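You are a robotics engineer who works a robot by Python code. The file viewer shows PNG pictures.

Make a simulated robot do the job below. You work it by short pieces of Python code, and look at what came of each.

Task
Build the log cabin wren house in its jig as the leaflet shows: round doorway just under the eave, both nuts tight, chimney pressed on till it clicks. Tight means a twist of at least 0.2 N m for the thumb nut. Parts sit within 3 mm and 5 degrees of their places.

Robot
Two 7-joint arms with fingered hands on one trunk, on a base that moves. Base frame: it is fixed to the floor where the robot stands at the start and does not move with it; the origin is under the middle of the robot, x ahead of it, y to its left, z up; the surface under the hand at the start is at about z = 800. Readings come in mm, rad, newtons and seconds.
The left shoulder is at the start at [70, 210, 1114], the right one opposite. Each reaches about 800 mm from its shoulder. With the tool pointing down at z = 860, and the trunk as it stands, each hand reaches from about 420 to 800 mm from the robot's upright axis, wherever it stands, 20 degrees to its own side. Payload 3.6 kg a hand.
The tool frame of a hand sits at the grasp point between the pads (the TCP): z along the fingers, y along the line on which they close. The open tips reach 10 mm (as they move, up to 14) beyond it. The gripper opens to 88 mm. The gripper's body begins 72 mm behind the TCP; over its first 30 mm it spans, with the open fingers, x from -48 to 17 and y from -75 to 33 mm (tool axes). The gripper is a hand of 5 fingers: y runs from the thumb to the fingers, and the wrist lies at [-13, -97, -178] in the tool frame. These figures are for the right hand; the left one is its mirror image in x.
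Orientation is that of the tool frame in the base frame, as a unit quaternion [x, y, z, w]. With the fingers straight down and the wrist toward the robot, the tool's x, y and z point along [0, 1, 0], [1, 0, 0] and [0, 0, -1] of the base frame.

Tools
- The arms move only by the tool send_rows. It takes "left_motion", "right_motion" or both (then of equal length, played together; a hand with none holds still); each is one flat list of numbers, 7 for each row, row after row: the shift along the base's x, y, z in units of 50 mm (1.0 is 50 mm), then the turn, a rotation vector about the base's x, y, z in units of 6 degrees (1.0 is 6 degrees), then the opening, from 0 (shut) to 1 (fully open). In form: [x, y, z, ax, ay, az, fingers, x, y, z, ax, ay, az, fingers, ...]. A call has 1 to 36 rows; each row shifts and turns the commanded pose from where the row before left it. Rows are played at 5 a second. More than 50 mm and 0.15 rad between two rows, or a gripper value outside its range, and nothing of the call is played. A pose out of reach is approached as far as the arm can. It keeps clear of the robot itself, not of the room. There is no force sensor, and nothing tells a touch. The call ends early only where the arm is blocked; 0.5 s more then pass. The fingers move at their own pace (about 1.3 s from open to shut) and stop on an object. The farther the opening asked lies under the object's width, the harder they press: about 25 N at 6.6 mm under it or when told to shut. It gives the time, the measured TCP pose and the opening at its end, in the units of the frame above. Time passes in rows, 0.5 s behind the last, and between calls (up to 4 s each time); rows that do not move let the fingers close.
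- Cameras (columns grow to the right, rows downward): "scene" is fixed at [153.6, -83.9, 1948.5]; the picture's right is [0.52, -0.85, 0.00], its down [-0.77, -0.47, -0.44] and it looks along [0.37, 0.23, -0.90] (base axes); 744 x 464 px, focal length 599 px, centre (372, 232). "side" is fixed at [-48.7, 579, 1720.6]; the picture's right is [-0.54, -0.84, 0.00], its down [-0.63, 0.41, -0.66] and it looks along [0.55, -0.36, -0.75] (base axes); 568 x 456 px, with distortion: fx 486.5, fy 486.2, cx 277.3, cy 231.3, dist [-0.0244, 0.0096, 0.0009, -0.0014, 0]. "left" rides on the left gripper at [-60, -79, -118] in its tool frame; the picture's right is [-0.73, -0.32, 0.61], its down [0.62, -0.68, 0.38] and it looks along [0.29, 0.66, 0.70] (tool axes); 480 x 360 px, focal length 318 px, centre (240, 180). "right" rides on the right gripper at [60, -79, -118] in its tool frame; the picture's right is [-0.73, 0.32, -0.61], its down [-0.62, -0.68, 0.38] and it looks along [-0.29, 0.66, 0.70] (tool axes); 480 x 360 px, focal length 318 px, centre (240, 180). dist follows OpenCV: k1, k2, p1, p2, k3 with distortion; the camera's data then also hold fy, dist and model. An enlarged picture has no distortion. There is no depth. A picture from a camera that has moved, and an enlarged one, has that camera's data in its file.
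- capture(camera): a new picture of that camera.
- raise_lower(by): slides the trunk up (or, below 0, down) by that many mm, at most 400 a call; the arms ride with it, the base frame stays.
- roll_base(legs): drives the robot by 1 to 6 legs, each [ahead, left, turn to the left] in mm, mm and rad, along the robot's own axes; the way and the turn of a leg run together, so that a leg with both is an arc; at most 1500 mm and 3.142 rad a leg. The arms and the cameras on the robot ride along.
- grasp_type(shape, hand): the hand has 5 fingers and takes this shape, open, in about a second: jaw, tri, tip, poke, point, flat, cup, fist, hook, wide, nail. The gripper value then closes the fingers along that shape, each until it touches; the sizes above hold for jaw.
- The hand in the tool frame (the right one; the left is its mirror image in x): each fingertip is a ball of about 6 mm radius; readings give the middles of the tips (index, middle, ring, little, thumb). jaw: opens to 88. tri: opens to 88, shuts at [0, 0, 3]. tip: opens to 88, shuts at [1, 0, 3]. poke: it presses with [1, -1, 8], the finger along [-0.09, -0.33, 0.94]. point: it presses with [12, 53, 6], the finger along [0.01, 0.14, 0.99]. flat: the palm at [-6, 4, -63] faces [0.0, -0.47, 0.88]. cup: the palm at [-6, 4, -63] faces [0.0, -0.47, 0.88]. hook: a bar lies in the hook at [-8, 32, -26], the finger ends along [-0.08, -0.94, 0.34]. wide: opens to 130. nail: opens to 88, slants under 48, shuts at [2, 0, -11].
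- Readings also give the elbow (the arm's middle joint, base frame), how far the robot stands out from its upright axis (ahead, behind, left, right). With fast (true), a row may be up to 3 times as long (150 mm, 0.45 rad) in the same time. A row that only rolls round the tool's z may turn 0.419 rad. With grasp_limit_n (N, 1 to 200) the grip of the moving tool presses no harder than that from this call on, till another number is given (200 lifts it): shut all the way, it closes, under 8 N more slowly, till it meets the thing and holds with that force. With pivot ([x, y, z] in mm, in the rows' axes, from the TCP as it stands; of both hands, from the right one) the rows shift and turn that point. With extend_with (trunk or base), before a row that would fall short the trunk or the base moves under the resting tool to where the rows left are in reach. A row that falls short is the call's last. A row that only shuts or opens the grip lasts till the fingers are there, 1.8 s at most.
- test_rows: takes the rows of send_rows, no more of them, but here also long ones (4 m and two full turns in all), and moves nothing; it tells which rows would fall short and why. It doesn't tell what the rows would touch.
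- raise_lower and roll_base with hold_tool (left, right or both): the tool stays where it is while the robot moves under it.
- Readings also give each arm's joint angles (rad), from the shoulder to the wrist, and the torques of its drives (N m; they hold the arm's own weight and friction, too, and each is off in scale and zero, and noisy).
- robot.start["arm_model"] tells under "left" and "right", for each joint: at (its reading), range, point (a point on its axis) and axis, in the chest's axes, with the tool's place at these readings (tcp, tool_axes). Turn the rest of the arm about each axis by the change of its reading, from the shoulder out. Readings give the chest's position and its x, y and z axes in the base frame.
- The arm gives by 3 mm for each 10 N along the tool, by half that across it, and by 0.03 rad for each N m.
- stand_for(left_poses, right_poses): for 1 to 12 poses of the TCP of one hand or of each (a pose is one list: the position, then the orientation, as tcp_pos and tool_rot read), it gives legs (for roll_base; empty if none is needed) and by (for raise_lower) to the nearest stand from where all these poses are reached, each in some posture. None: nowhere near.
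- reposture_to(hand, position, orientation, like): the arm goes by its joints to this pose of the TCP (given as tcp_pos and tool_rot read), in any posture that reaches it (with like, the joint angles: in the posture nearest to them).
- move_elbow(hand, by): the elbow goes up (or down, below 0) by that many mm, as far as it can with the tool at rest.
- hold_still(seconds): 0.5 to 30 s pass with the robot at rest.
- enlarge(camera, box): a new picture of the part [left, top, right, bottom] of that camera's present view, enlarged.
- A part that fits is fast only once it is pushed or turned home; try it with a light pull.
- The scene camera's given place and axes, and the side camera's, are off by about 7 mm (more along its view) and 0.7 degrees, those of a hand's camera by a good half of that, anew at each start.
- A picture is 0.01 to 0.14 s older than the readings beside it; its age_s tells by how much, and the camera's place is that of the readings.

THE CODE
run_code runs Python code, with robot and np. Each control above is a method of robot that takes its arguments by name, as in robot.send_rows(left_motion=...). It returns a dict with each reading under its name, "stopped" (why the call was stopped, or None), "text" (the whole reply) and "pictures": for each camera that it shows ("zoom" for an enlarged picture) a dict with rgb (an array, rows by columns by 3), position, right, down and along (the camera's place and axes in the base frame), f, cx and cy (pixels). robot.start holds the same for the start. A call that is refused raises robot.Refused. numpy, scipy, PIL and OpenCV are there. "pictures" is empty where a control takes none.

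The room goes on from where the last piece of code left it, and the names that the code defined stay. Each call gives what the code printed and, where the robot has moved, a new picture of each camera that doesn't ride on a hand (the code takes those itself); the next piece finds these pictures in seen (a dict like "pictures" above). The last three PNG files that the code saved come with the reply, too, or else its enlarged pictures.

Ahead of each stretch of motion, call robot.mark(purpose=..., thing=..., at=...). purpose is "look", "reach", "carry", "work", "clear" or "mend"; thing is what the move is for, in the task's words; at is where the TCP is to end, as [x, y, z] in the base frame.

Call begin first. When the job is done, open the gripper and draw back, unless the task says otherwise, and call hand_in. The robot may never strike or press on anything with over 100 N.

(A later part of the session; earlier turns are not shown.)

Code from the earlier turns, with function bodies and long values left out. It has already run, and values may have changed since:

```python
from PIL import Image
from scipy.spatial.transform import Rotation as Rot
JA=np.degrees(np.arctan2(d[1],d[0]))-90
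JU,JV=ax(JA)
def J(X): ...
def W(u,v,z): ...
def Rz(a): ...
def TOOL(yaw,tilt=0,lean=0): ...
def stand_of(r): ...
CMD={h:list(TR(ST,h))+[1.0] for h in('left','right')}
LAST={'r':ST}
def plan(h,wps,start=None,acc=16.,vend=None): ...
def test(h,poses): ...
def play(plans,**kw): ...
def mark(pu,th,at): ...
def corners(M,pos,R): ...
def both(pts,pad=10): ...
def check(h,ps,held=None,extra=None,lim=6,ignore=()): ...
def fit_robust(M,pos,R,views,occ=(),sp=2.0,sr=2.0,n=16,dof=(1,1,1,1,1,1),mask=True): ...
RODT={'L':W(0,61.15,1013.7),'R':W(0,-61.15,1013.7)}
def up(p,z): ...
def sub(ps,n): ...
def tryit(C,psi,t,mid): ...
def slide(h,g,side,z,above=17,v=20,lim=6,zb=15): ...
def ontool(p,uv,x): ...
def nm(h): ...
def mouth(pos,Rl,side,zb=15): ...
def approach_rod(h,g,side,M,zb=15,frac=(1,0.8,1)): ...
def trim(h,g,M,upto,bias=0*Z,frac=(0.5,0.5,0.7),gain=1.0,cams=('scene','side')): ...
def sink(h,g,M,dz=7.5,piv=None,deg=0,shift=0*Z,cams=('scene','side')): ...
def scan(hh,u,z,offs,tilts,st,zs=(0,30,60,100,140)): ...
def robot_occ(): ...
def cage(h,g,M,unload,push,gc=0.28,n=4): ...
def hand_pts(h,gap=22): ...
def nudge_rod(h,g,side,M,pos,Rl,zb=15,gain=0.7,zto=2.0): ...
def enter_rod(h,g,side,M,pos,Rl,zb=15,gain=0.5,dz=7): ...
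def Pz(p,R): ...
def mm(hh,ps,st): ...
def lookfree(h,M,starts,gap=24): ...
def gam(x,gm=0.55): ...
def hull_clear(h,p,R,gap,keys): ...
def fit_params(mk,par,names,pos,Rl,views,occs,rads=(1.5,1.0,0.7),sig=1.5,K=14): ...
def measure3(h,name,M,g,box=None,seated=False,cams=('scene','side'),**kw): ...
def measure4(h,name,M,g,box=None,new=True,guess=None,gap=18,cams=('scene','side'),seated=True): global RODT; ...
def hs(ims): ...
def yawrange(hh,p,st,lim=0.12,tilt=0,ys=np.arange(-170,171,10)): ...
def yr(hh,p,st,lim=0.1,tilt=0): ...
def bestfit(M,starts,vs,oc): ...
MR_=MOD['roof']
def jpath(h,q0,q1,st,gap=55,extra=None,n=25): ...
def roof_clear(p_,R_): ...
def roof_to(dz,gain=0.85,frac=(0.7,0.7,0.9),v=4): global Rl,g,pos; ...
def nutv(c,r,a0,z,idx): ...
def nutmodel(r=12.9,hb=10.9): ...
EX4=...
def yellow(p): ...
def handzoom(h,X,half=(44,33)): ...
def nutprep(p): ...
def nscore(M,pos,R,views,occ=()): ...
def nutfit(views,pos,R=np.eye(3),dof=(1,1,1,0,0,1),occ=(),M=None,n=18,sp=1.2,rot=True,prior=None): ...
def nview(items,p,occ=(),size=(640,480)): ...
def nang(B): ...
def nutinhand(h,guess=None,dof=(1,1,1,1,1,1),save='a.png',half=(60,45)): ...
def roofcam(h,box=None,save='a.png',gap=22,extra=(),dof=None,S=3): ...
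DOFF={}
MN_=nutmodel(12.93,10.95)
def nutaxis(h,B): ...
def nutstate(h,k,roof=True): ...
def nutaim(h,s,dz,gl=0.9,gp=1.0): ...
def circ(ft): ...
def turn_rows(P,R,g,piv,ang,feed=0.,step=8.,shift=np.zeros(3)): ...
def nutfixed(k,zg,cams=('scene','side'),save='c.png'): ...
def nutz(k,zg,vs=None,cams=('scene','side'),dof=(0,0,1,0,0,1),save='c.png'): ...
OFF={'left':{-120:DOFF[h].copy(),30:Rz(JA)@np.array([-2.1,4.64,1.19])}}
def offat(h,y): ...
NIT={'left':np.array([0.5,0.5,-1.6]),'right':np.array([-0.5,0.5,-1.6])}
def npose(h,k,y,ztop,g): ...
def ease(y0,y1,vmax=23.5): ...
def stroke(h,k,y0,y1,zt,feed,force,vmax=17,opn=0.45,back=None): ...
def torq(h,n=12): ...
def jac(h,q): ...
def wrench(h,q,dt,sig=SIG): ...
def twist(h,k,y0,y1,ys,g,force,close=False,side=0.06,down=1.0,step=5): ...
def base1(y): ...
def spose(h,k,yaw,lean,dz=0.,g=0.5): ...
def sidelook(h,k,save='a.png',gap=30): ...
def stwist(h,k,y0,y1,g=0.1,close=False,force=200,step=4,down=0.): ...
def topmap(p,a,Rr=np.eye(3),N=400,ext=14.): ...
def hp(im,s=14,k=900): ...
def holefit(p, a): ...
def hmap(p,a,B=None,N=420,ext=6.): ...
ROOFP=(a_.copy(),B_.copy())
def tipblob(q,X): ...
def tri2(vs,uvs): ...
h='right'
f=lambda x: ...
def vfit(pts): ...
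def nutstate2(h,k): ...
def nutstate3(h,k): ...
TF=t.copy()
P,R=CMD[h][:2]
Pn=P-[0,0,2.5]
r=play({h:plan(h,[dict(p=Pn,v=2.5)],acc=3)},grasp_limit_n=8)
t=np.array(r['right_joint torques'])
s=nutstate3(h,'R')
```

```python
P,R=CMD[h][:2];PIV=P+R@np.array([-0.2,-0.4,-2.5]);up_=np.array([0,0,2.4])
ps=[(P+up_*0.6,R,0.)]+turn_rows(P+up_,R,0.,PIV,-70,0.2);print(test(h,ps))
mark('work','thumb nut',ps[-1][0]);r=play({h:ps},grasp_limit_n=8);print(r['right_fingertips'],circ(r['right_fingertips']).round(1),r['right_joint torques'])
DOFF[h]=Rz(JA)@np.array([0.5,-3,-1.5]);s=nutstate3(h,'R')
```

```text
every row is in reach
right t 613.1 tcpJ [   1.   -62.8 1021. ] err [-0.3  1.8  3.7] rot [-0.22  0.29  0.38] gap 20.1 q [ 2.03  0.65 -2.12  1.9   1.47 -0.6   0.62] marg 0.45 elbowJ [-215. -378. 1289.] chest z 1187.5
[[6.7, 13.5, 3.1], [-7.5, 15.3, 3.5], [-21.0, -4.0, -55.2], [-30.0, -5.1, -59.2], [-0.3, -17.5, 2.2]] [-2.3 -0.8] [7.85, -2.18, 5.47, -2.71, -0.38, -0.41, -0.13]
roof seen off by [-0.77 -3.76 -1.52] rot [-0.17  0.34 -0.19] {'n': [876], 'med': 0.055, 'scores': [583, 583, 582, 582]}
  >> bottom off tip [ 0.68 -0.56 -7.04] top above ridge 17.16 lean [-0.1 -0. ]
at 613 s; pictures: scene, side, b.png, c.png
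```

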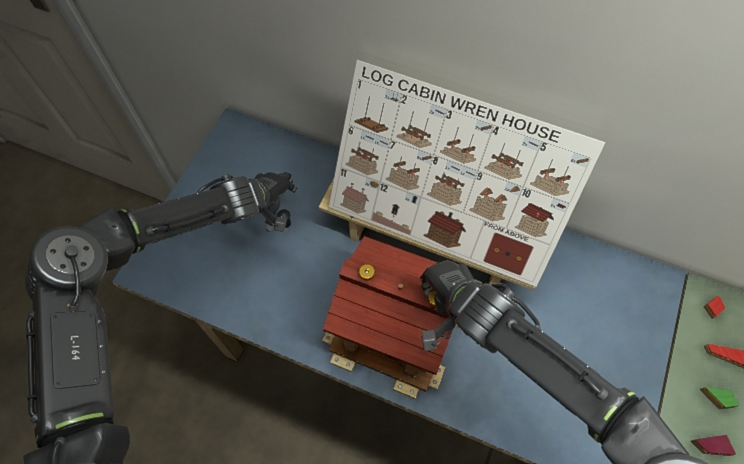

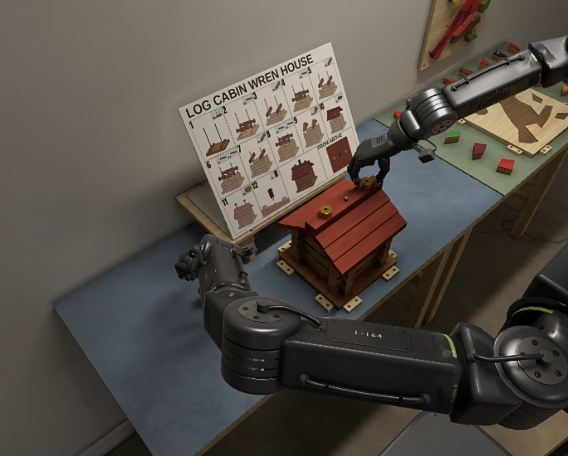

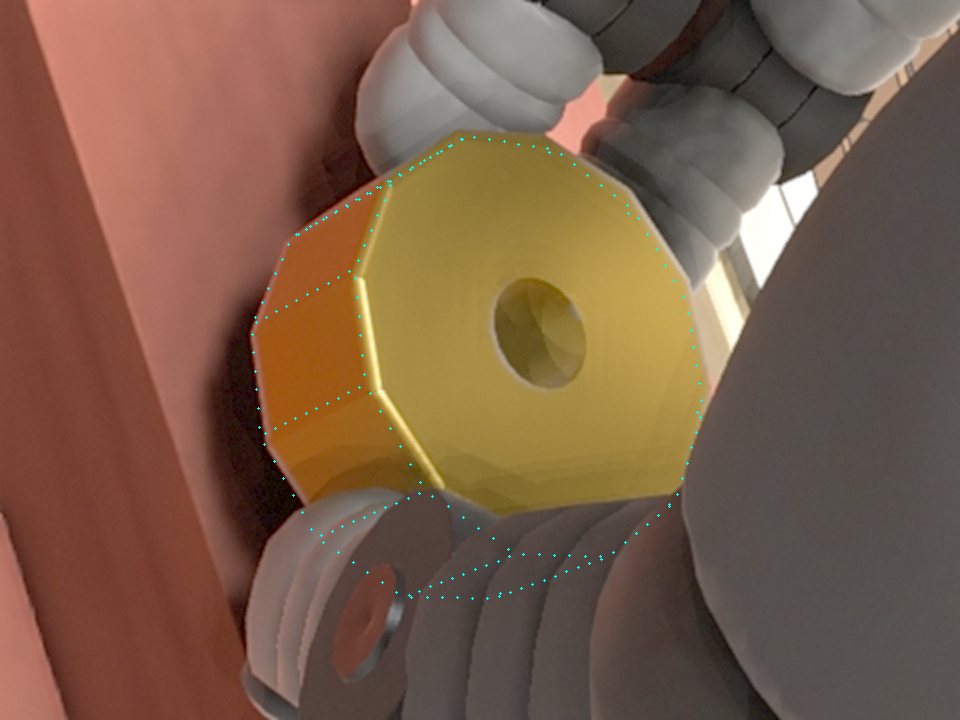

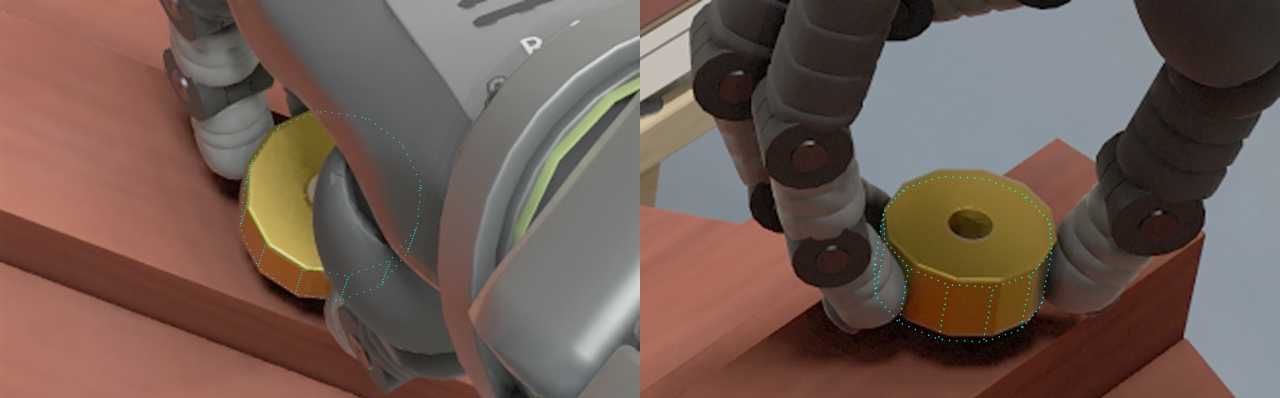

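```python
OFF['right'][42]=Rz(JA)@np.array([-1.0,-3.7,0.5])
P,R=CMD[h][:2];ps=turn_rows(P,R,0.,PIV,-76,0.2,shift=-1.0*JU+0.3*JV+[0,0,0.5]);ps+=[ps[-1],(ps[-1][0],ps[-1][1],0.45)];print(test(h,ps))
mark('work','thumb nut',ps[-1][0]);r=play({h:ps},grasp_limit_n=8);print(r['right_joint torques'])
o=nutz('R',1022.7);o2=nutz('R',1022.7,o[2],dof=(1,1,1,1,1,1),save='b.png')
T,Rr,pp=roofcam(h,gap=39,extra=[(MN_,o[0]+DOFF[h],o[1])]);print('rod axis in tool',(CMD[h][1].T@(T(o[0])-CMD[h][0])).round(2),(Rz(JA).T@(T(o[0])-o[0])).round(2))
```

```text
every row is in reach
right t 617.0 tcpJ [   1.1  -63.2 1018.9] err [0.4 1.6 1.3] rot [-0.18  0.14  0.21] gap 39.7 q [ 2.15  0.22 -2.21  1.85  1.39 -1.3   2.19] marg 0.11 elbowJ [-189. -256. 1341.] chest z 1187.9
[8.96, 0.88, 6.39, -4.04, -0.46, -0.4, -0.1]
nut top above ridge 19.07 ang 1.8 uv [  0.95 -62.15] ['18.70/22/0', '19.07/2/85'] {'n': [186], 'med': 0.088, 'sc': [85, 85, 83, 83]} lean [0. 0.]
nut top above ridge 19.06 ang 4.0 uv [  1.15 -62.12] ['18.70/22/0', '19.06/4/102'] {'n': [198], 'med': 0.076, 'sc': [102, 101, 101, 100]} lean [-0.6 -0.5]
roof seen off by [-0.58 -1.97  1.93] rot [-0.1   0.23 -0.13] {'n': [588], 'med': 0.062, 'scores': [424, 424, 424, 423]}
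rod axis in tool [ 0.64 -0.5  -7.46] [-0.64 -1.94  2.03]
at 617 s; pictures: scene, side, c.png, b.png, a.png
```

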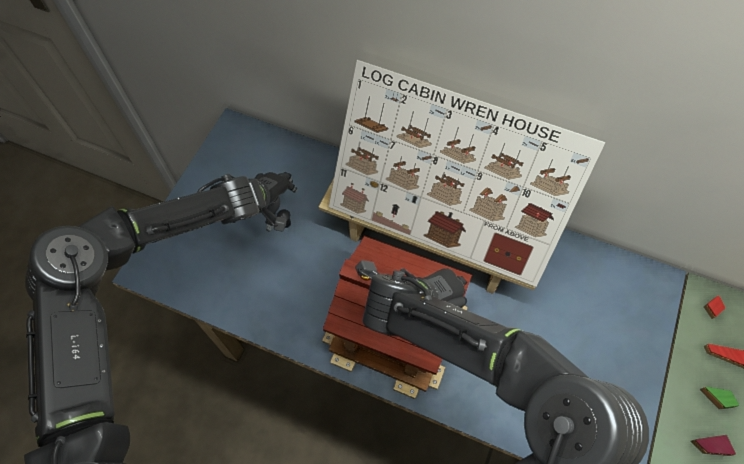

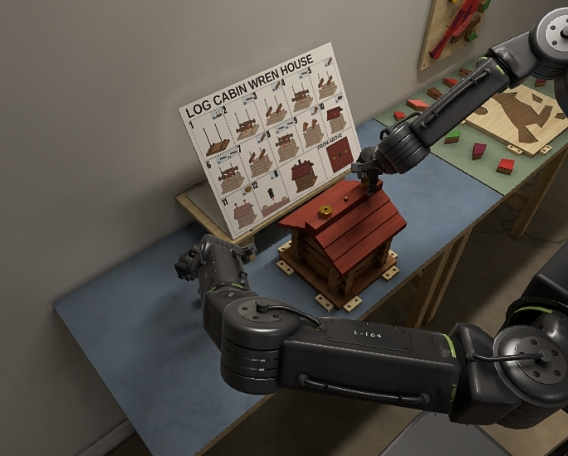

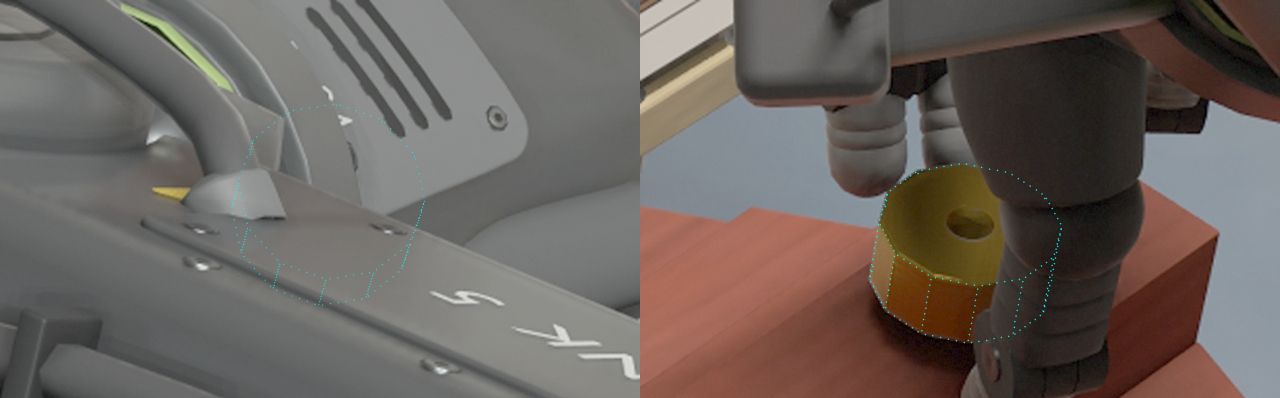

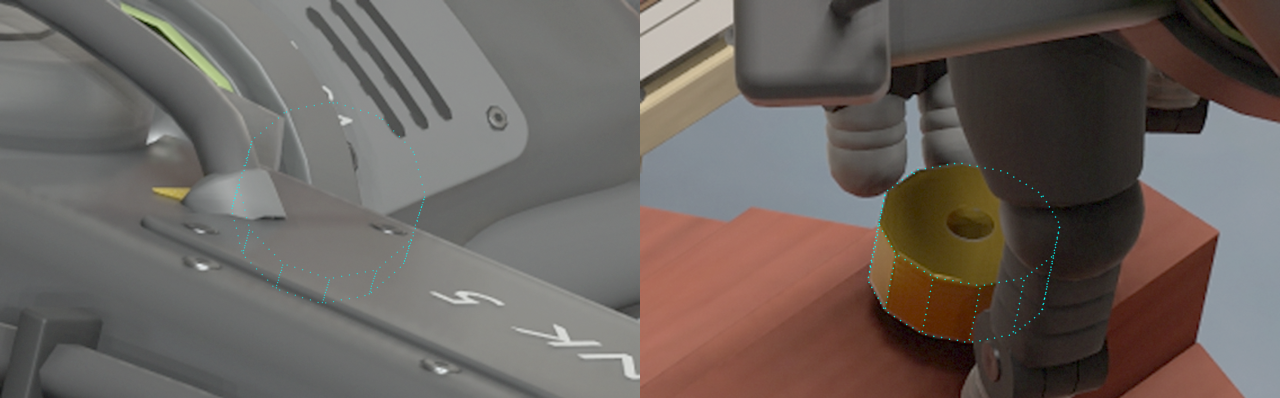

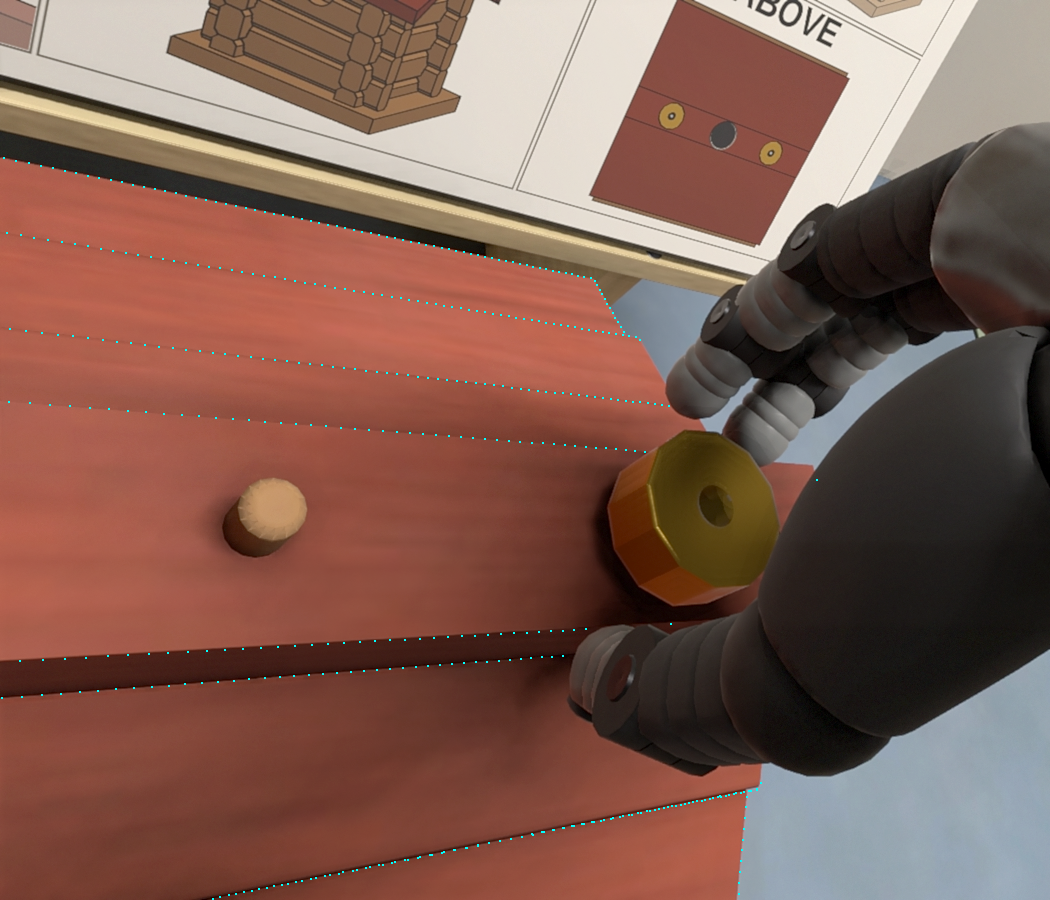

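```python
OFF['right']={-34:Rz(JA)@np.array([-0.64,-1.94,1.7]),42:Rz(JA)@np.array([-1.0,-3.7,0.8]),112:Rz(JA)@np.array([1.55,-3.8,0.0])}
NIT['right']=np.array([-0.6,-1.1,-1.8]);ZT=o[0][2];HR=[round(ZT-1004,2)]
ps=[npose(h,'R',-28,ZT,0.45)]+[npose(h,'R',y,ZT,0.45) for y in ease(-28,114)];print(test(h,ps))
mark('work','thumb nut',ps[-1][0]);r=play({h:ps});print(r['right_joint torques'])
DOFF[h]=offat(h,114);T,Rr,pp=roofcam(h,gap=39,extra=[(MN_,o[0]+DOFF[h],o[1])],save=None);e=CMD[h][1].T@(T(o[0])-CMD[h][0]);print('nut top in tool',e.round(2))
if np.linalg.norm((e-NIT[h])[:2])<1.8 and abs(e[2]-NIT[h][2])<2:
    r=stroke(h,'R',114,-34,ZT,1.0,8);o=nutz('R',ZT-0.4,cams=('side',))
```

```text
every row is in reach
right t 619.4 tcpJ [   1.4  -64.8 1022.4] err [-0.1  0.4  1.1] rot [ 0.13 -0.1   0.15] gap 39.7 q [ 1.71  0.5  -1.74  1.32  2.33 -1.28 -1.31] marg 0.13 elbowJ [-175. -338. 1218.] chest z 1184.0
[10.94, -1.35, 7.88, -1.78, 0.31, 0.01, -0.1]
roof seen off by [ 0.8  -3.32  0.04] rot [-0.26  0.09  0.1 ] {'n': [850], 'med': 0.117, 'scores': [692, 691, 690, 675]}
nut top in tool [-0.27 -0.33 -2.13]
right t 624.7 tcpJ [   2.2  -61.4 1023.9] err [0.7 2.8 1.9] rot [-0.05  0.1   0.3 ] gap 39.6 q [ 2.17  0.2  -2.22  1.81  1.46 -1.28  2.12] marg 0.13 elbowJ [-194. -258. 1346.] chest z 1185.9
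nut top above ridge 18.65 ang 8.3 uv [  0.95 -62.15] ['18.65/8/104'] {'n': [206], 'med': 0.077, 'sc': [104, 103, 102, 102]} lean [0. 0.]
at 625 s; pictures: scene, side, c.png
```

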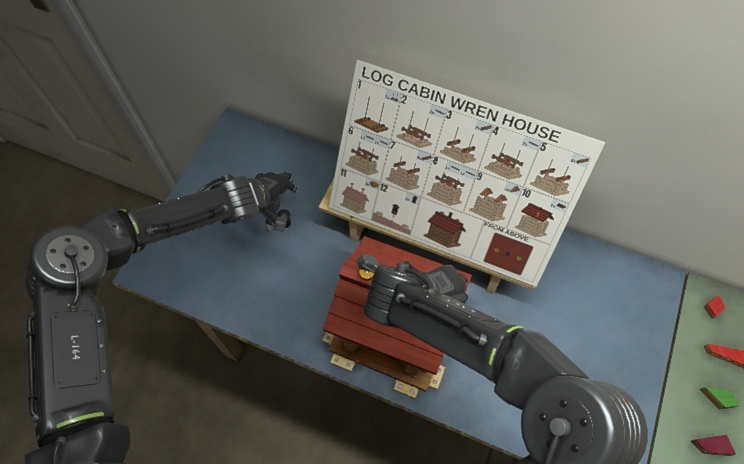

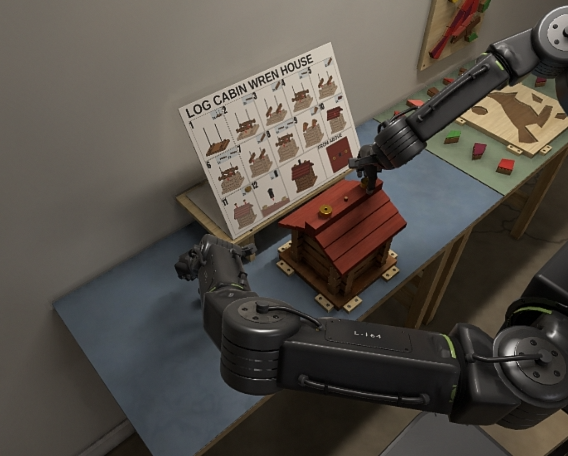

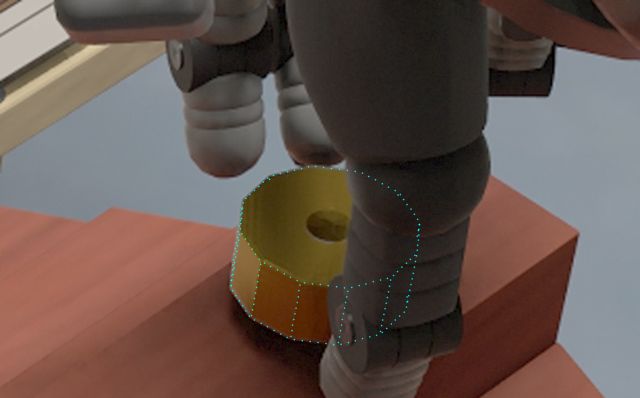

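```python
ZT=o[0][2];HR.append(round(ZT-1004,2));FREE=[(r['right_joint angles'],r['right_joint torques'])];AR=[nang(o[1])]
for i in range(8):
    if ZT<1004+16.8: NIT['right'][2]=-1.2
    r=stroke(h,'R',114,-34,ZT,0.7,8,back=-34);FREE.append((r['right_joint angles'],r['right_joint torques']))
    if r['stopped']: break
    o=nutz('R',ZT-0.4,cams=('side',));zt=o[0][2];HR.append(round(zt-1004,2));AR.append(round(nang(o[1]),1));adv=ZT-zt;ZT=zt
    if not 0.15<adv<0.75 or ZT<1004+15.6: print('advance',adv);break
print(HR,AR);print(np.array([f[1] for f in FREE]).std(0))
```

```text
right t 631.2 tcpJ [   1.5  -62.2 1022.8] err [-0.1  2.   0.9] rot [ 0.05 -0.1   0.05] gap 39.1 q [ 2.14  0.22 -2.19  1.81  1.44 -1.31  2.12] marg 0.10 elbowJ [-188. -260. 1336.] chest z 1188.1
nut top above ridge 18.23 ang 16.6 uv [  0.95 -62.15] ['18.23/17/97'] {'n': [193], 'med': 0.093, 'sc': [97, 96, 95, 95]} lean [0. 0.]
right t 638.1 tcpJ [   1.8  -62.5 1023.3] err [0.3 1.7 1.9] rot [-0.05  0.1   0.3 ] gap 40.3 q [ 2.14  0.22 -2.18  1.81  1.43 -1.31  2.12] marg 0.10 elbowJ [-189. -262. 1336.] chest z 1188.2
nut top above ridge 17.89 ang 28.2 uv [  0.95 -62.15] ['17.89/28/96'] {'n': [207], 'med': 0.085, 'sc': [96, 95, 95, 95]} lean [0. 0.]
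right t 644.6 tcpJ [   0.3  -62.1 1024.4] err [-1.3  2.1  3.3] rot [0.1  0.05 0.3 ] gap 40.1 q [ 2.17  0.2  -2.23  1.82  1.46 -1.27  2.13] marg 0.14 elbowJ [-193. -253. 1346.] chest z 1188.5
nut top above ridge 17.48 ang 9.1 uv [  0.95 -62.15] ['17.48/9/103'] {'n': [202], 'med': 0.072, 'sc': [103, 103, 102, 100]} lean [0. 0.]
right t 651.2 tcpJ [   1.5  -62.2 1020.7] err [-0.1  2.   0. ] rot [0.   0.   0.46] gap 40.0 q [ 2.17  0.2  -2.23  1.82  1.46 -1.27  2.13] marg 0.14 elbowJ [-194. -254. 1345.] chest z 1187.2
nut top above ridge 17.10 ang 15.7 uv [  0.95 -62.15] ['17.10/16/95'] {'n': [187], 'med': 0.08, 'sc': [95, 95, 94, 94]} lean [0. 0.]
right t 657.8 tcpJ [   1.6  -61.9 1020.6] err [0.1 2.3 0.3] rot [0.18 0.45 0.05] gap 39.3 q [ 2.18  0.19 -2.24  1.81  1.48 -1.26  2.12] marg 0.15 elbowJ [-194. -251. 1347.] chest z 1186.8
nut top above ridge 16.67 ang 24.5 uv [  0.95 -62.15] ['16.67/24/93'] {'n': [200], 'med': 0.092, 'sc': [93, 92, 92, 91]} lean [0. 0.]
right t 664.2 tcpJ [   1.2  -61.3 1020.9] err [-0.4  2.9  0.4] rot [-0.05  0.1   0.21] gap 38.2 q [ 2.17  0.2  -2.22  1.81  1.46 -1.28  2.13] marg 0.14 elbowJ [-193. -253. 1344.] chest z 1187.6
nut top above ridge 16.27 ang 6.0 uv [  0.95 -62.15] ['16.27/6/104'] {'n': [225], 'med': 0.086, 'sc': [104, 103, 102, 97]} lean [0. 0.]
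right t 670.7 tcpJ [   0.6  -62.5 1020.7] err [-0.9  1.7  0.6] rot [-0.29  0.37  0.3 ] gap 40.0 q [ 2.16  0.2  -2.22  1.81  1.46 -1.28  2.12] marg 0.14 elbowJ [-193. -257. 1343.] chest z 1187.9
nut top above ridge 15.88 ang 15.8 uv [  0.95 -62.15] ['15.88/16/98'] {'n': [192], 'med': 0.064, 'sc': [98, 98, 97, 97]} lean [0. 0.]
right t 677.9 tcpJ [   0.9  -61.1 1020.1] err [-0.6  3.1  0.4] rot [-0.09  0.21  0.15] gap 39.1 q [ 2.16  0.2  -2.22  1.81  1.46 -1.28  2.13] marg 0.14 elbowJ [-191. -255. 1344.] chest z 1187.7
nut top above ridge 15.46 ang 19.5 uv [  0.95 -62.15] ['15.46/20/96'] {'n': [185], 'med': 0.064, 'sc': [96, 96, 95, 95]} lean [0. 0.]
advance 0.42423545369967997
[np.float64(19.07), np.float64(18.65), np.float64(18.23), np.float64(17.89), np.float64(17.48), np.float64(17.1), np.float64(16.67), np.float64(16.27), np.float64(15.88), np.float64(15.46)] [np.float64(8.31679399958158), np.float64(16.6), np.float64(28.2), np.float64(9.1), np.float64(15.7), np.float64(24.5), np.float64(6.0), np.float64(15.8), np.float64(19.5)]
[0.128 0.194 0.127 0.071 0.008 0.019 0.022]
at 678 s; pictures: scene, side, c.png
```

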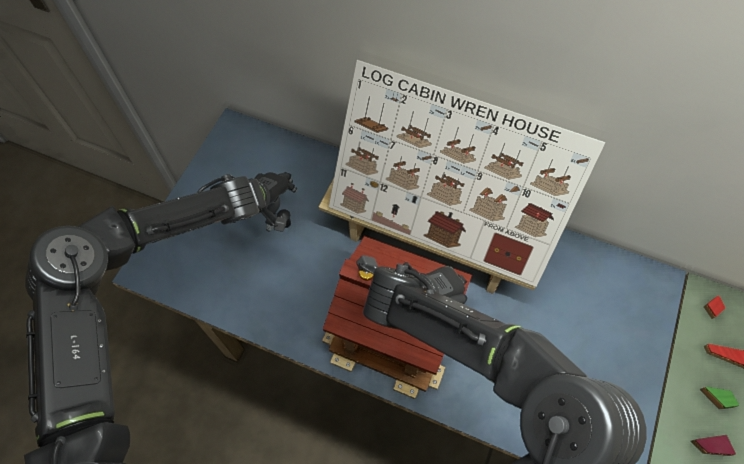

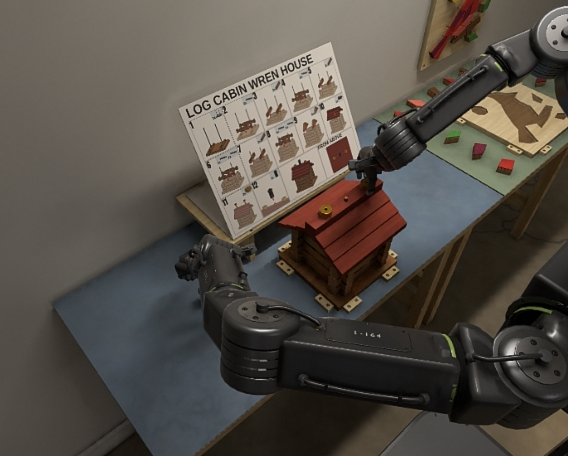

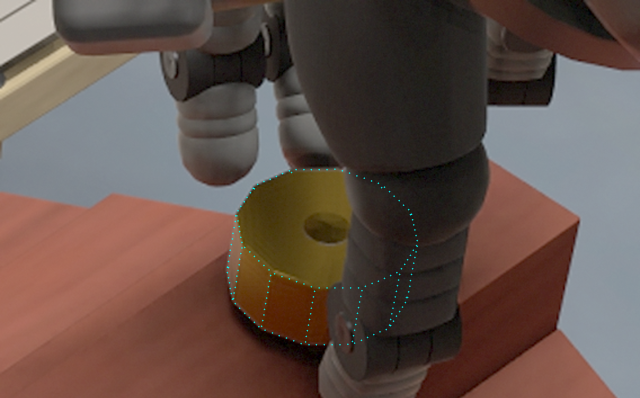

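```python
SIG2=np.array([.25,.35,.25,.25,.05,.06,.03])
def openread(h,g=0.45):
    t=np.array(LAST['r'][h+'_joint torques']);ft=np.array(LAST['r'][h+'_fingertips'])[[0,1,4]];P,R=CMD[h][:2]
    r=play({h:[(P,R,g)]});t0=np.array(r[h+'_joint torques']);w,sd,res=wrench(h,r[h+'_joint angles'],t-t0,SIG2);c=circ(np.vstack([ft[0],ft[1],ft[1],ft[1],ft[2]]))
    print('  tips',ft.tolist(),'centre',c.round(1),'R %.1f'%np.linalg.norm(ft[0,:2]-c),'wrench',w,'+-%.2f'%sd[5],'about nut %.2f'%(w[5]-(c[0]*w[1]-c[1]*w[0])/1000),'res',res);return t0
NIT['right'][2]=-2.0
r=stroke(h,'R',114,-34,ZT,0.4,8,back=-34,opn=None)
p=handzoom(h,CMD[h][0]+CMD[h][1]@np.array([0,-1,2.]),(60,45));Image.fromarray(gam(p['rgb'])).resize((960,720),Image.BICUBIC).save('b.png')
openread(h)
o=nutz('R',ZT-0.3,cams=('side',));zt=o[0][2];HR.append(round(zt-1004,2));AR.append(round(nang(o[1]),1));print(ZT-zt,AR);ZT=zt
```

```text
right t 683.5 tcpJ [   1.8  -61.7 1019.2] err [0.2 2.5 0.4] rot [0.   0.   0.72] gap 17.8 q [ 2.16  0.2  -2.22  1.82  1.45 -1.27  2.13] marg 0.14 elbowJ [-192. -255. 1342.] chest z 1186.3
right t 685.2 tcpJ [  -0.2  -62.3 1019.3] err [-1.7  1.9  0.5] rot [-0.19  0.42  0.3 ] gap 39.4 q [ 2.16  0.2  -2.22  1.82  1.46 -1.28  2.13] marg 0.14 elbowJ [-191. -254. 1339.] chest z 1187.1
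  tips [[8.0, 12.5, 2.5], [-6.5, 15.9, 4.8], [2.1, -17.4, 1.9]] centre [-2.8 -0.9] R 17.2 wrench [-5.5  -1.94 -1.98 -0.07 -0.04  0.22] +-0.05 about nut 0.22 res [-0.29 -0.39  0.29  0.02 -0.02 -0.05  0.  ]
nut top above ridge 15.30 ang 6.8 uv [  0.95 -62.15] ['15.30/7/107'] {'n': [203], 'med': 0.076, 'sc': [107, 107, 106, 105]} lean [0. 0.]
0.16083544235698355 [np.float64(8.31679399958158), np.float64(16.6), np.float64(28.2), np.float64(9.1), np.float64(15.7), np.float64(24.5), np.float64(6.0), np.float64(15.8), np.float64(19.5), np.float64(6.8)]
at 685 s; pictures: scene, side, b.png, c.png
```

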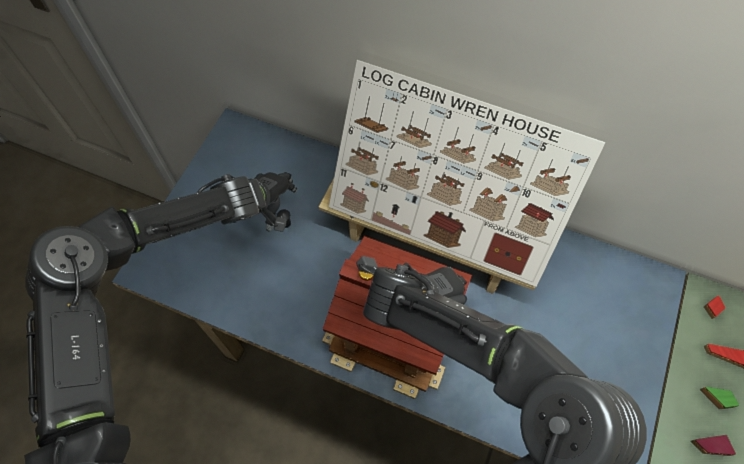

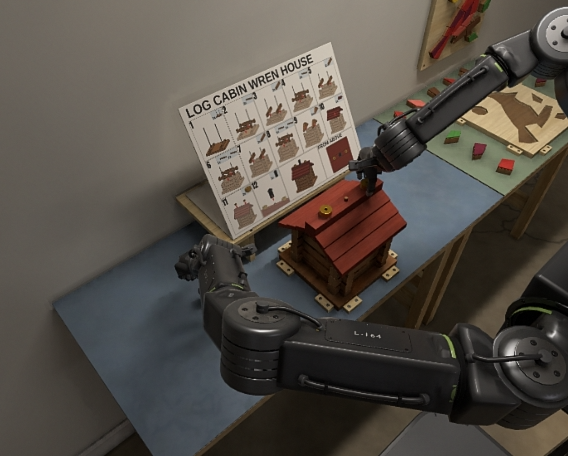

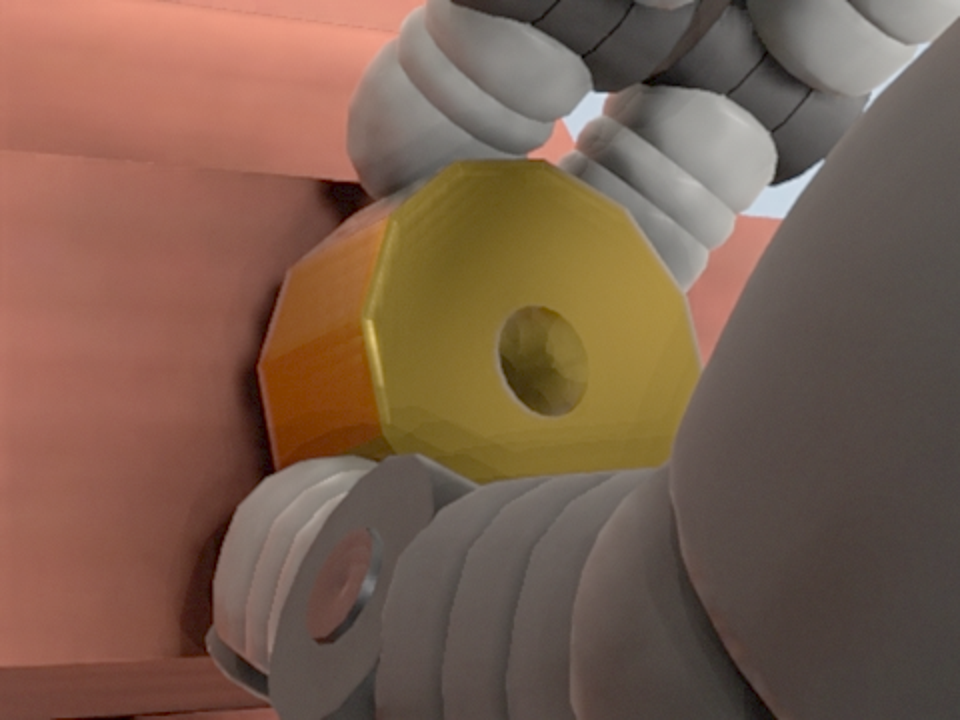

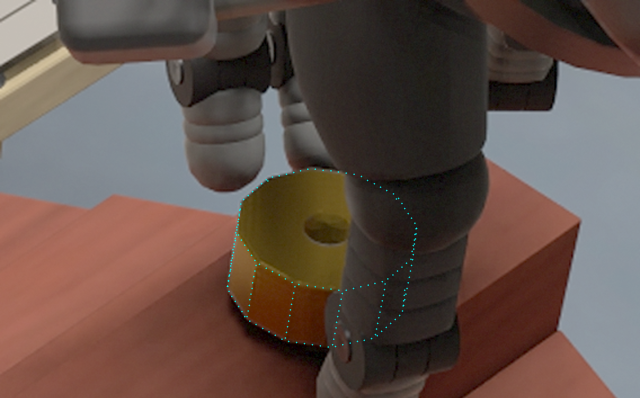

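```python
vs=both(corners(MR_,*ROOFP),4);ro=robot_occ()
a_,B_,info=fit_robust(MR_,ROOFP[0],ROOFP[1],vs,occ=ro,sp=1.0,n=5);print(J(a_).round(2),np.degrees(Rz(JA).T@Rot.from_matrix(B_@ROOFP[1].T).as_rotvec()).round(2),info)
def newroof(a_,B_):
    global ROOFP
    Rr=B_@ROOFP[1].T;yw=Rz(np.degrees(Rot.from_matrix(Rr).as_rotvec()[2]));a2=np.r_[a_[:2],ROOFP[0][2]]
    for k in 'LR': RODT[k]=a2+yw@(RODT[k]-ROOFP[0])
    ROOFP=(a2,yw@ROOFP[1]);print('rods',[J(RODT[k]).round(2) for k in 'LR'])
newroof(a_,B_)
o1=nutz('L',1019,dof=(1,1,1,0,0,1))
st=stand_of(LAST['r']);hl='left';R=TOOL(-45);Pb=up(RODT['L'],1028+8)+offat(hl,-45)-0.8*R[:,1];P=CMD[hl][0]
pl_=plan(hl,[dict(p=W(85,285,960),R=TOOL(-8),g=0.6,b=40),dict(p=W(30,170,1068),R=TOOL(-30),g=0.1,b=50),dict(p=Pb+[0,0,16],R=R,g=0.02,b=12,v=30),dict(p=Pb,v=12)])
print(check(hl,pl_,extra=EX4))
def handhand(pl,pr):
    A=np.vstack([pl[0]+v@pl[1].T for v in hand_pts('left',30).values()]);Bq=np.vstack([pr[0]+v@pr[1].T for v in hand_pts('right',30).values()])
    return round(float(np.linalg.norm(A[:,None]-Bq[None],axis=2).min()))
print([(y,handhand(pl_[-1],npose('right','R',y,ZT,0))) for y in(-34,0,20,40,67,97)])
```

```text
[   0.64   -0.43 1004.15] [ 0.09  0.03 -0.07] {'n': [1128, 2074], 'med': 0.125, 'scores': [2250, 2249, 2249, 2249]}
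rods [array([   0.84,   60.24, 1013.7 ]), array([   0.63,  -62.11, 1013.7 ])]
nut top above ridge 14.85 ang 15.8 uv [ 1.16 59.94] ['-68.07/15/45', '12.75/16/109'] {'n': [54, 140], 'med': 0.086, 'sc': [143, 143, 142, 142]} lean [0. 0.]
13 rows; every row is in reach ; near {'rodL': (20, 'fing'), 'ridge': (24, 'fing'), 'peg': (39, 'fing')} margin 0.47
True
[(-34, 11), (0, 50), (20, 69), (40, 62), (67, 58), (97, 54)]
at 685 s; pictures: scene, side, c.png
```

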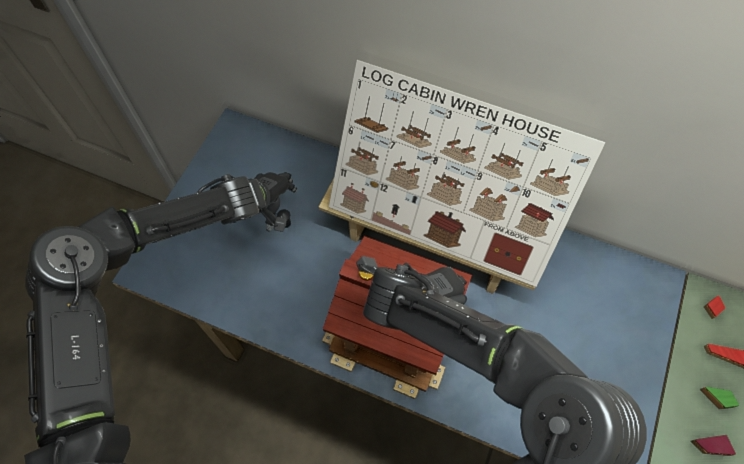

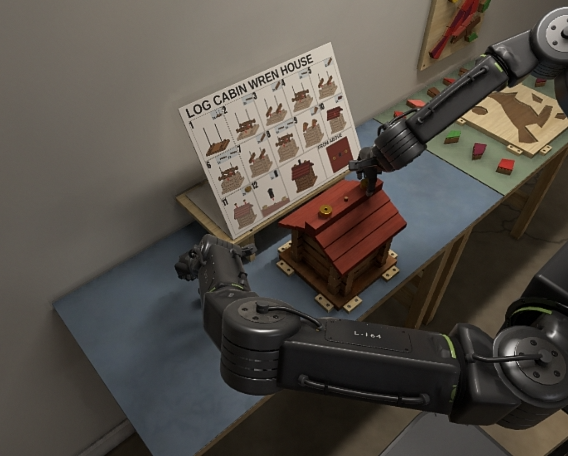

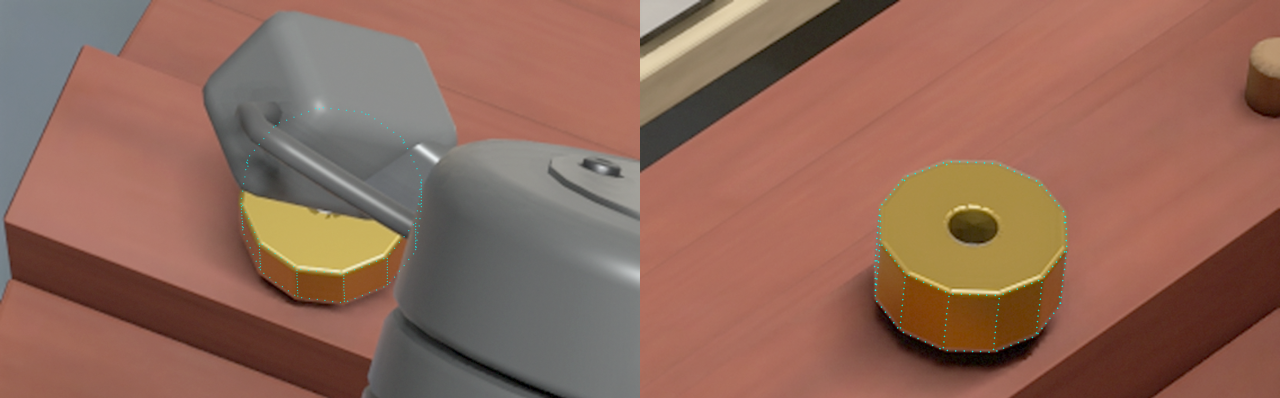

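```python
h='right';ZT2=1004+15.1;NIT['right']=np.array([-0.4,-0.9,-2.6])
pr_=[npose(h,'R',y,ZT2,0.45) for y in ease(-34,67)]
mark('reach','thumb nut',pr_[-1][0]);r=play({h:pr_});RB0=np.array(r['right_joint torques']);print(RB0)
mark('reach','wren house',Pb);r=play({hl:pl_},grasp_limit_n=8);LB0=np.array(r['left_joint torques']);print(r['left_fingertips'],LB0)
DOFF[hl]=offat(hl,-45);T,Rr,pp=roofcam(hl,gap=4,extra=[(MN_,o1[0]+DOFF[hl],o1[1])],save='b.png');eL=CMD[hl][1].T@(T(o1[0])-CMD[hl][0]);print('nut 1 top in left tool',eL.round(2))
DOFF[h]=offat(h,67);X2=up(RODT['R'],ZT2);T,Rr,pp=roofcam(h,gap=39,extra=[(MN_,X2+DOFF[h],o[1])]);eR=CMD[h][1].T@(T(X2)-CMD[h][0]);print('nut 2 top in right tool',eR.round(2))
o=nutz('R',ZT2,dof=(1,1,1,0,0,1))
```

```text
right t 687.5 tcpJ [   0.5  -63.3 1019. ] err [-0.   1.5  2. ] rot [0.17 0.19 0.49] gap 39.4 q [ 1.88  0.67 -1.96  1.74  1.95 -0.71 -0.26] marg 0.61 elbowJ [-205. -384. 1260.] chest z 1187.3
[ 9.02 -2.19  8.9  -2.57  0.01  0.61 -0.15]
left t 690.6 tcpJ [  -4.6   59.2 1034.1] err [-3.7 -3.8 -2.1] rot [ 0.51 -0.07  0.11] gap 0.0 q [ 1.97  0.69 -1.98  1.9   1.51 -0.74  0.5 ] marg 0.58 elbowJ [-217.  378. 1273.] chest z 1186.8
[[-7.0, 6.4, 4.3], [7.9, 7.5, 4.7], [21.0, -5.7, -45.9], [30.2, -7.5, -51.9], [0.4, -6.8, 2.7]] [13.31 -0.18  8.26 -1.01 -0.18  0.76  0.02]
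roof seen off by [5.83 3.78 1.22] rot [-0.03  0.19  0.11] {'n': [1150], 'med': 0.102, 'scores': [743, 742, 717, 713]}
nut 1 top in left tool [ 6.01  4.99 16.12]
roof seen off by [-0.25 -4.37  0.93] rot [-0.15  0.21 -0.05] {'n': [1289], 'med': 0.088, 'scores': [1002, 1001, 999, 997]}
nut 2 top in right tool [-0.48 -1.51 -3.18]
nut top above ridge 15.66 ang 8.2 uv [  0.69 -62.06] ['25.16/7/80', '22.91/7/60'] {'n': [111, 85], 'med': 0.091, 'sc': [123, 123, 123, 123]} lean [0. 0.]
at 691 s; pictures: scene, side, b.png, a.png, c.png
```

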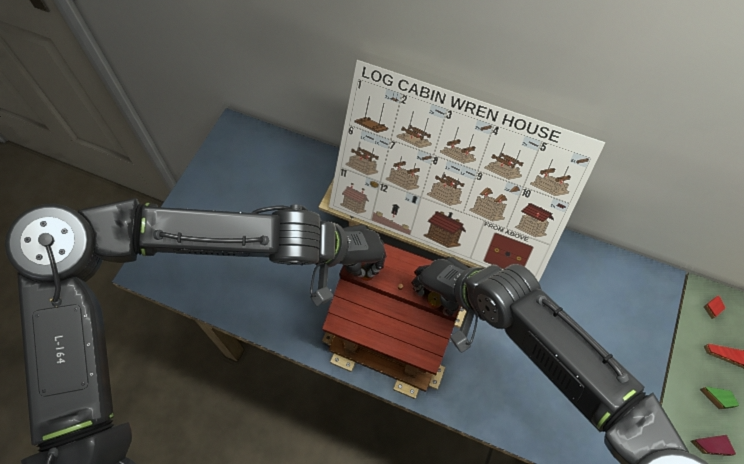

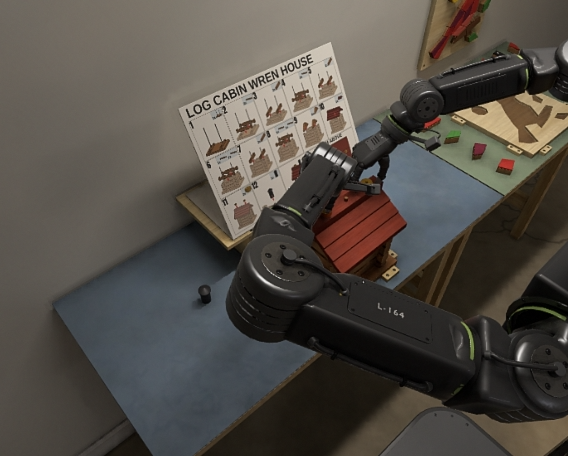

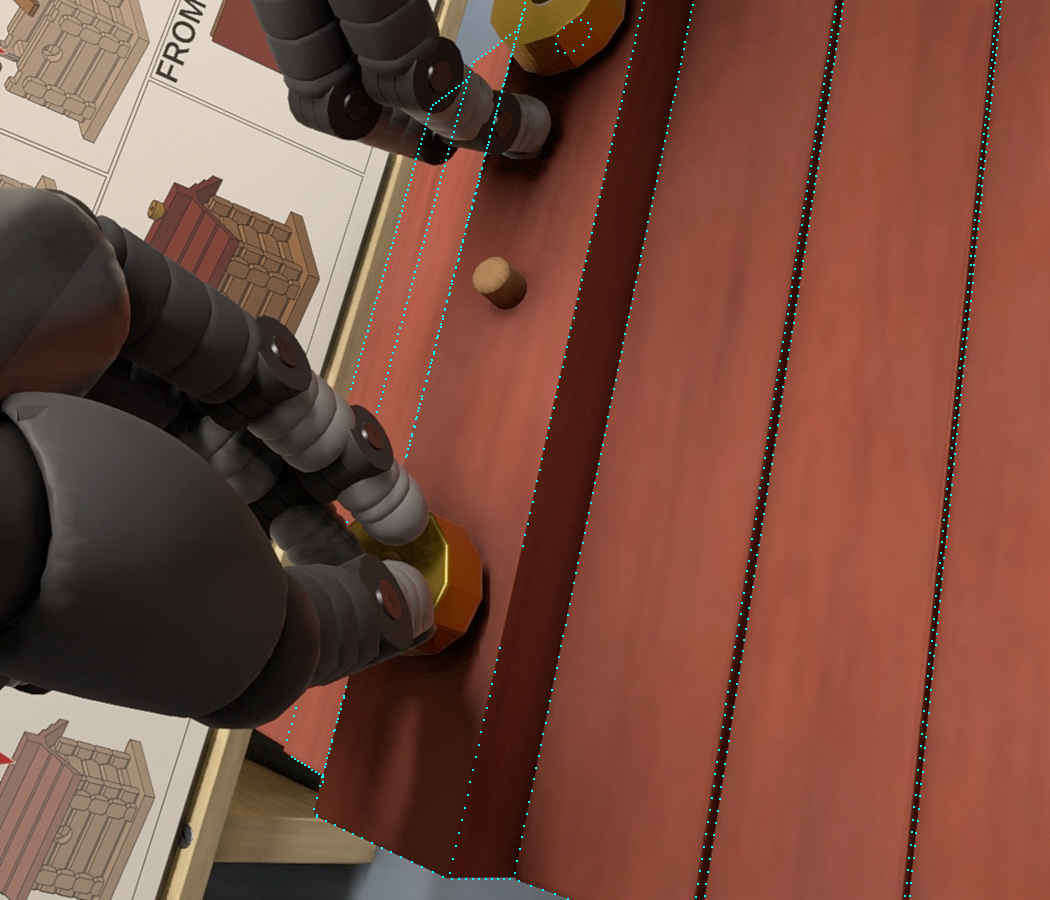

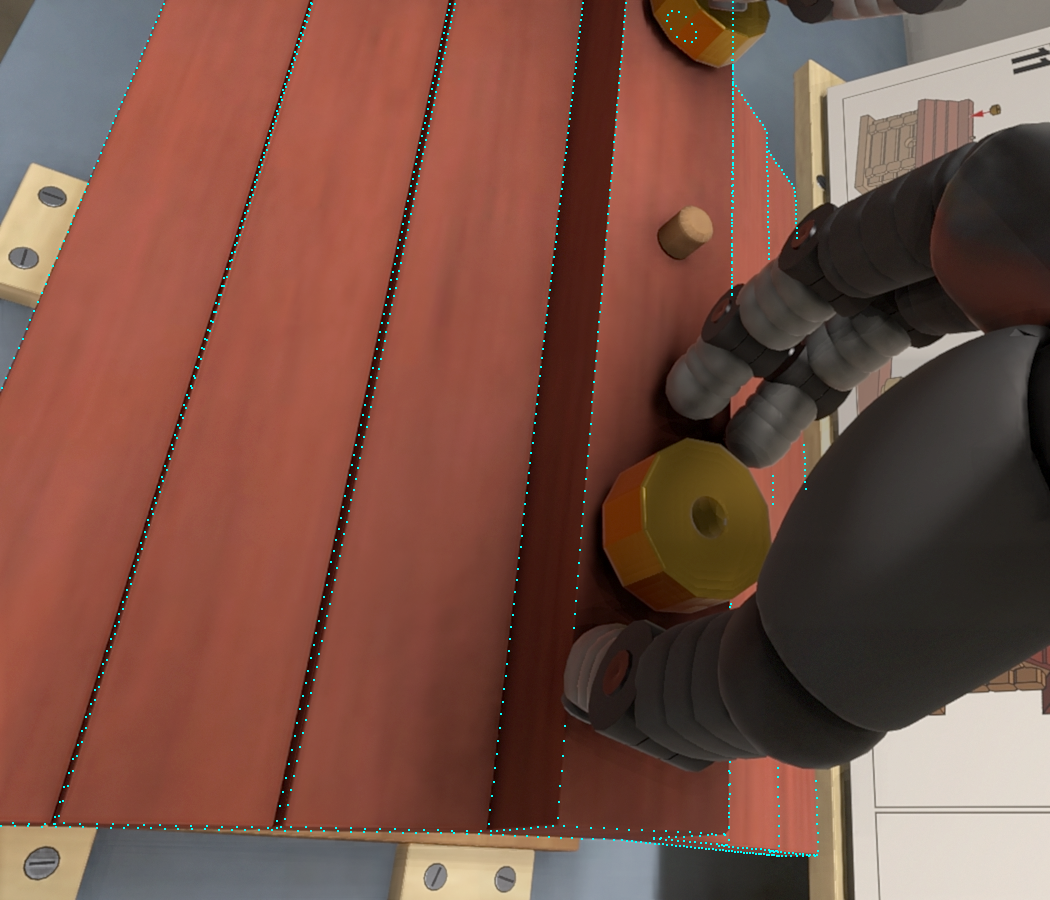

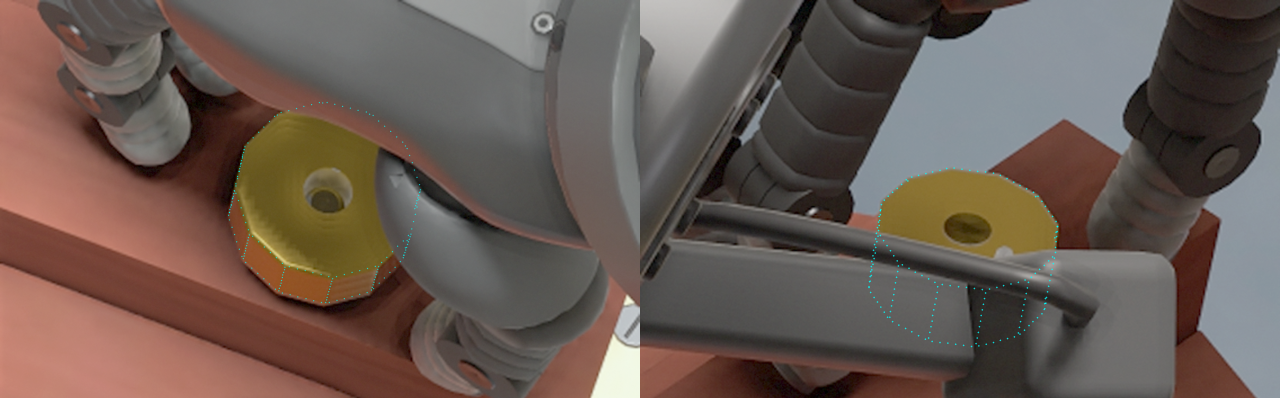

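```python
dl=DOFF[hl]-offat(hl,-45);CMD[hl][0]=CMD[hl][0]-dl;print((Rz(JA).T@dl).round(1))
P,R=CMD[hl][:2];top=P+R@eL;Pt=top-R@np.array([0.3,1.8,10.0])
ps=plan(hl,[dict(p=Pt+[0,0,2.5],v=6,b=1.5),dict(p=Pt-[0,0,7],v=4)],acc=4)
mark('work','wren house',Pt);r=play({hl:ps},grasp_limit_n=8);t=np.array(r['left_joint torques']);print(r['left_fingertips'],wrench(hl,r['left_joint angles'],t-LB0,SIG2))
p=handzoom(hl,CMD[hl][0]+CMD[hl][1]@np.array([0,0,10.]),(80,60));Image.fromarray(gam(p['rgb'])).resize((960,720),Image.BICUBIC).save('b.png');print(r['right_joint torques'])
```

```text
[7.  1.6 1.1]
left t 692.2 tcpJ [   2.2   60.4 1030.6] err [ 3.8 -2.8  8.6] rot [ 0.14 -0.07  0.11] gap 6.8 q [ 1.95  0.68 -1.98  1.87  1.52 -0.74  0.46] marg 0.59 elbowJ [-213.  376. 1272.] chest z 1186.2
[[-7.1, 7.5, 2.0], [8.1, 6.4, 2.9], [21.0, -5.7, -45.9], [30.2, -7.5, -51.9], [-0.9, -8.8, 2.0]] (array([ 1.63,  1.36, 24.05,  0.06, -0.06,  0.03]), array([0.41, 0.63, 0.52, 0.08, 0.07, 0.06]), array([ 0.5 , -0.84, -0.61, -0.67,  0.07,  0.01, -0.01]))
[8.99, -2.05, 8.94, -2.52, 0.05, 0.52, -0.11]
at 692 s; pictures: scene, side, b.png
```

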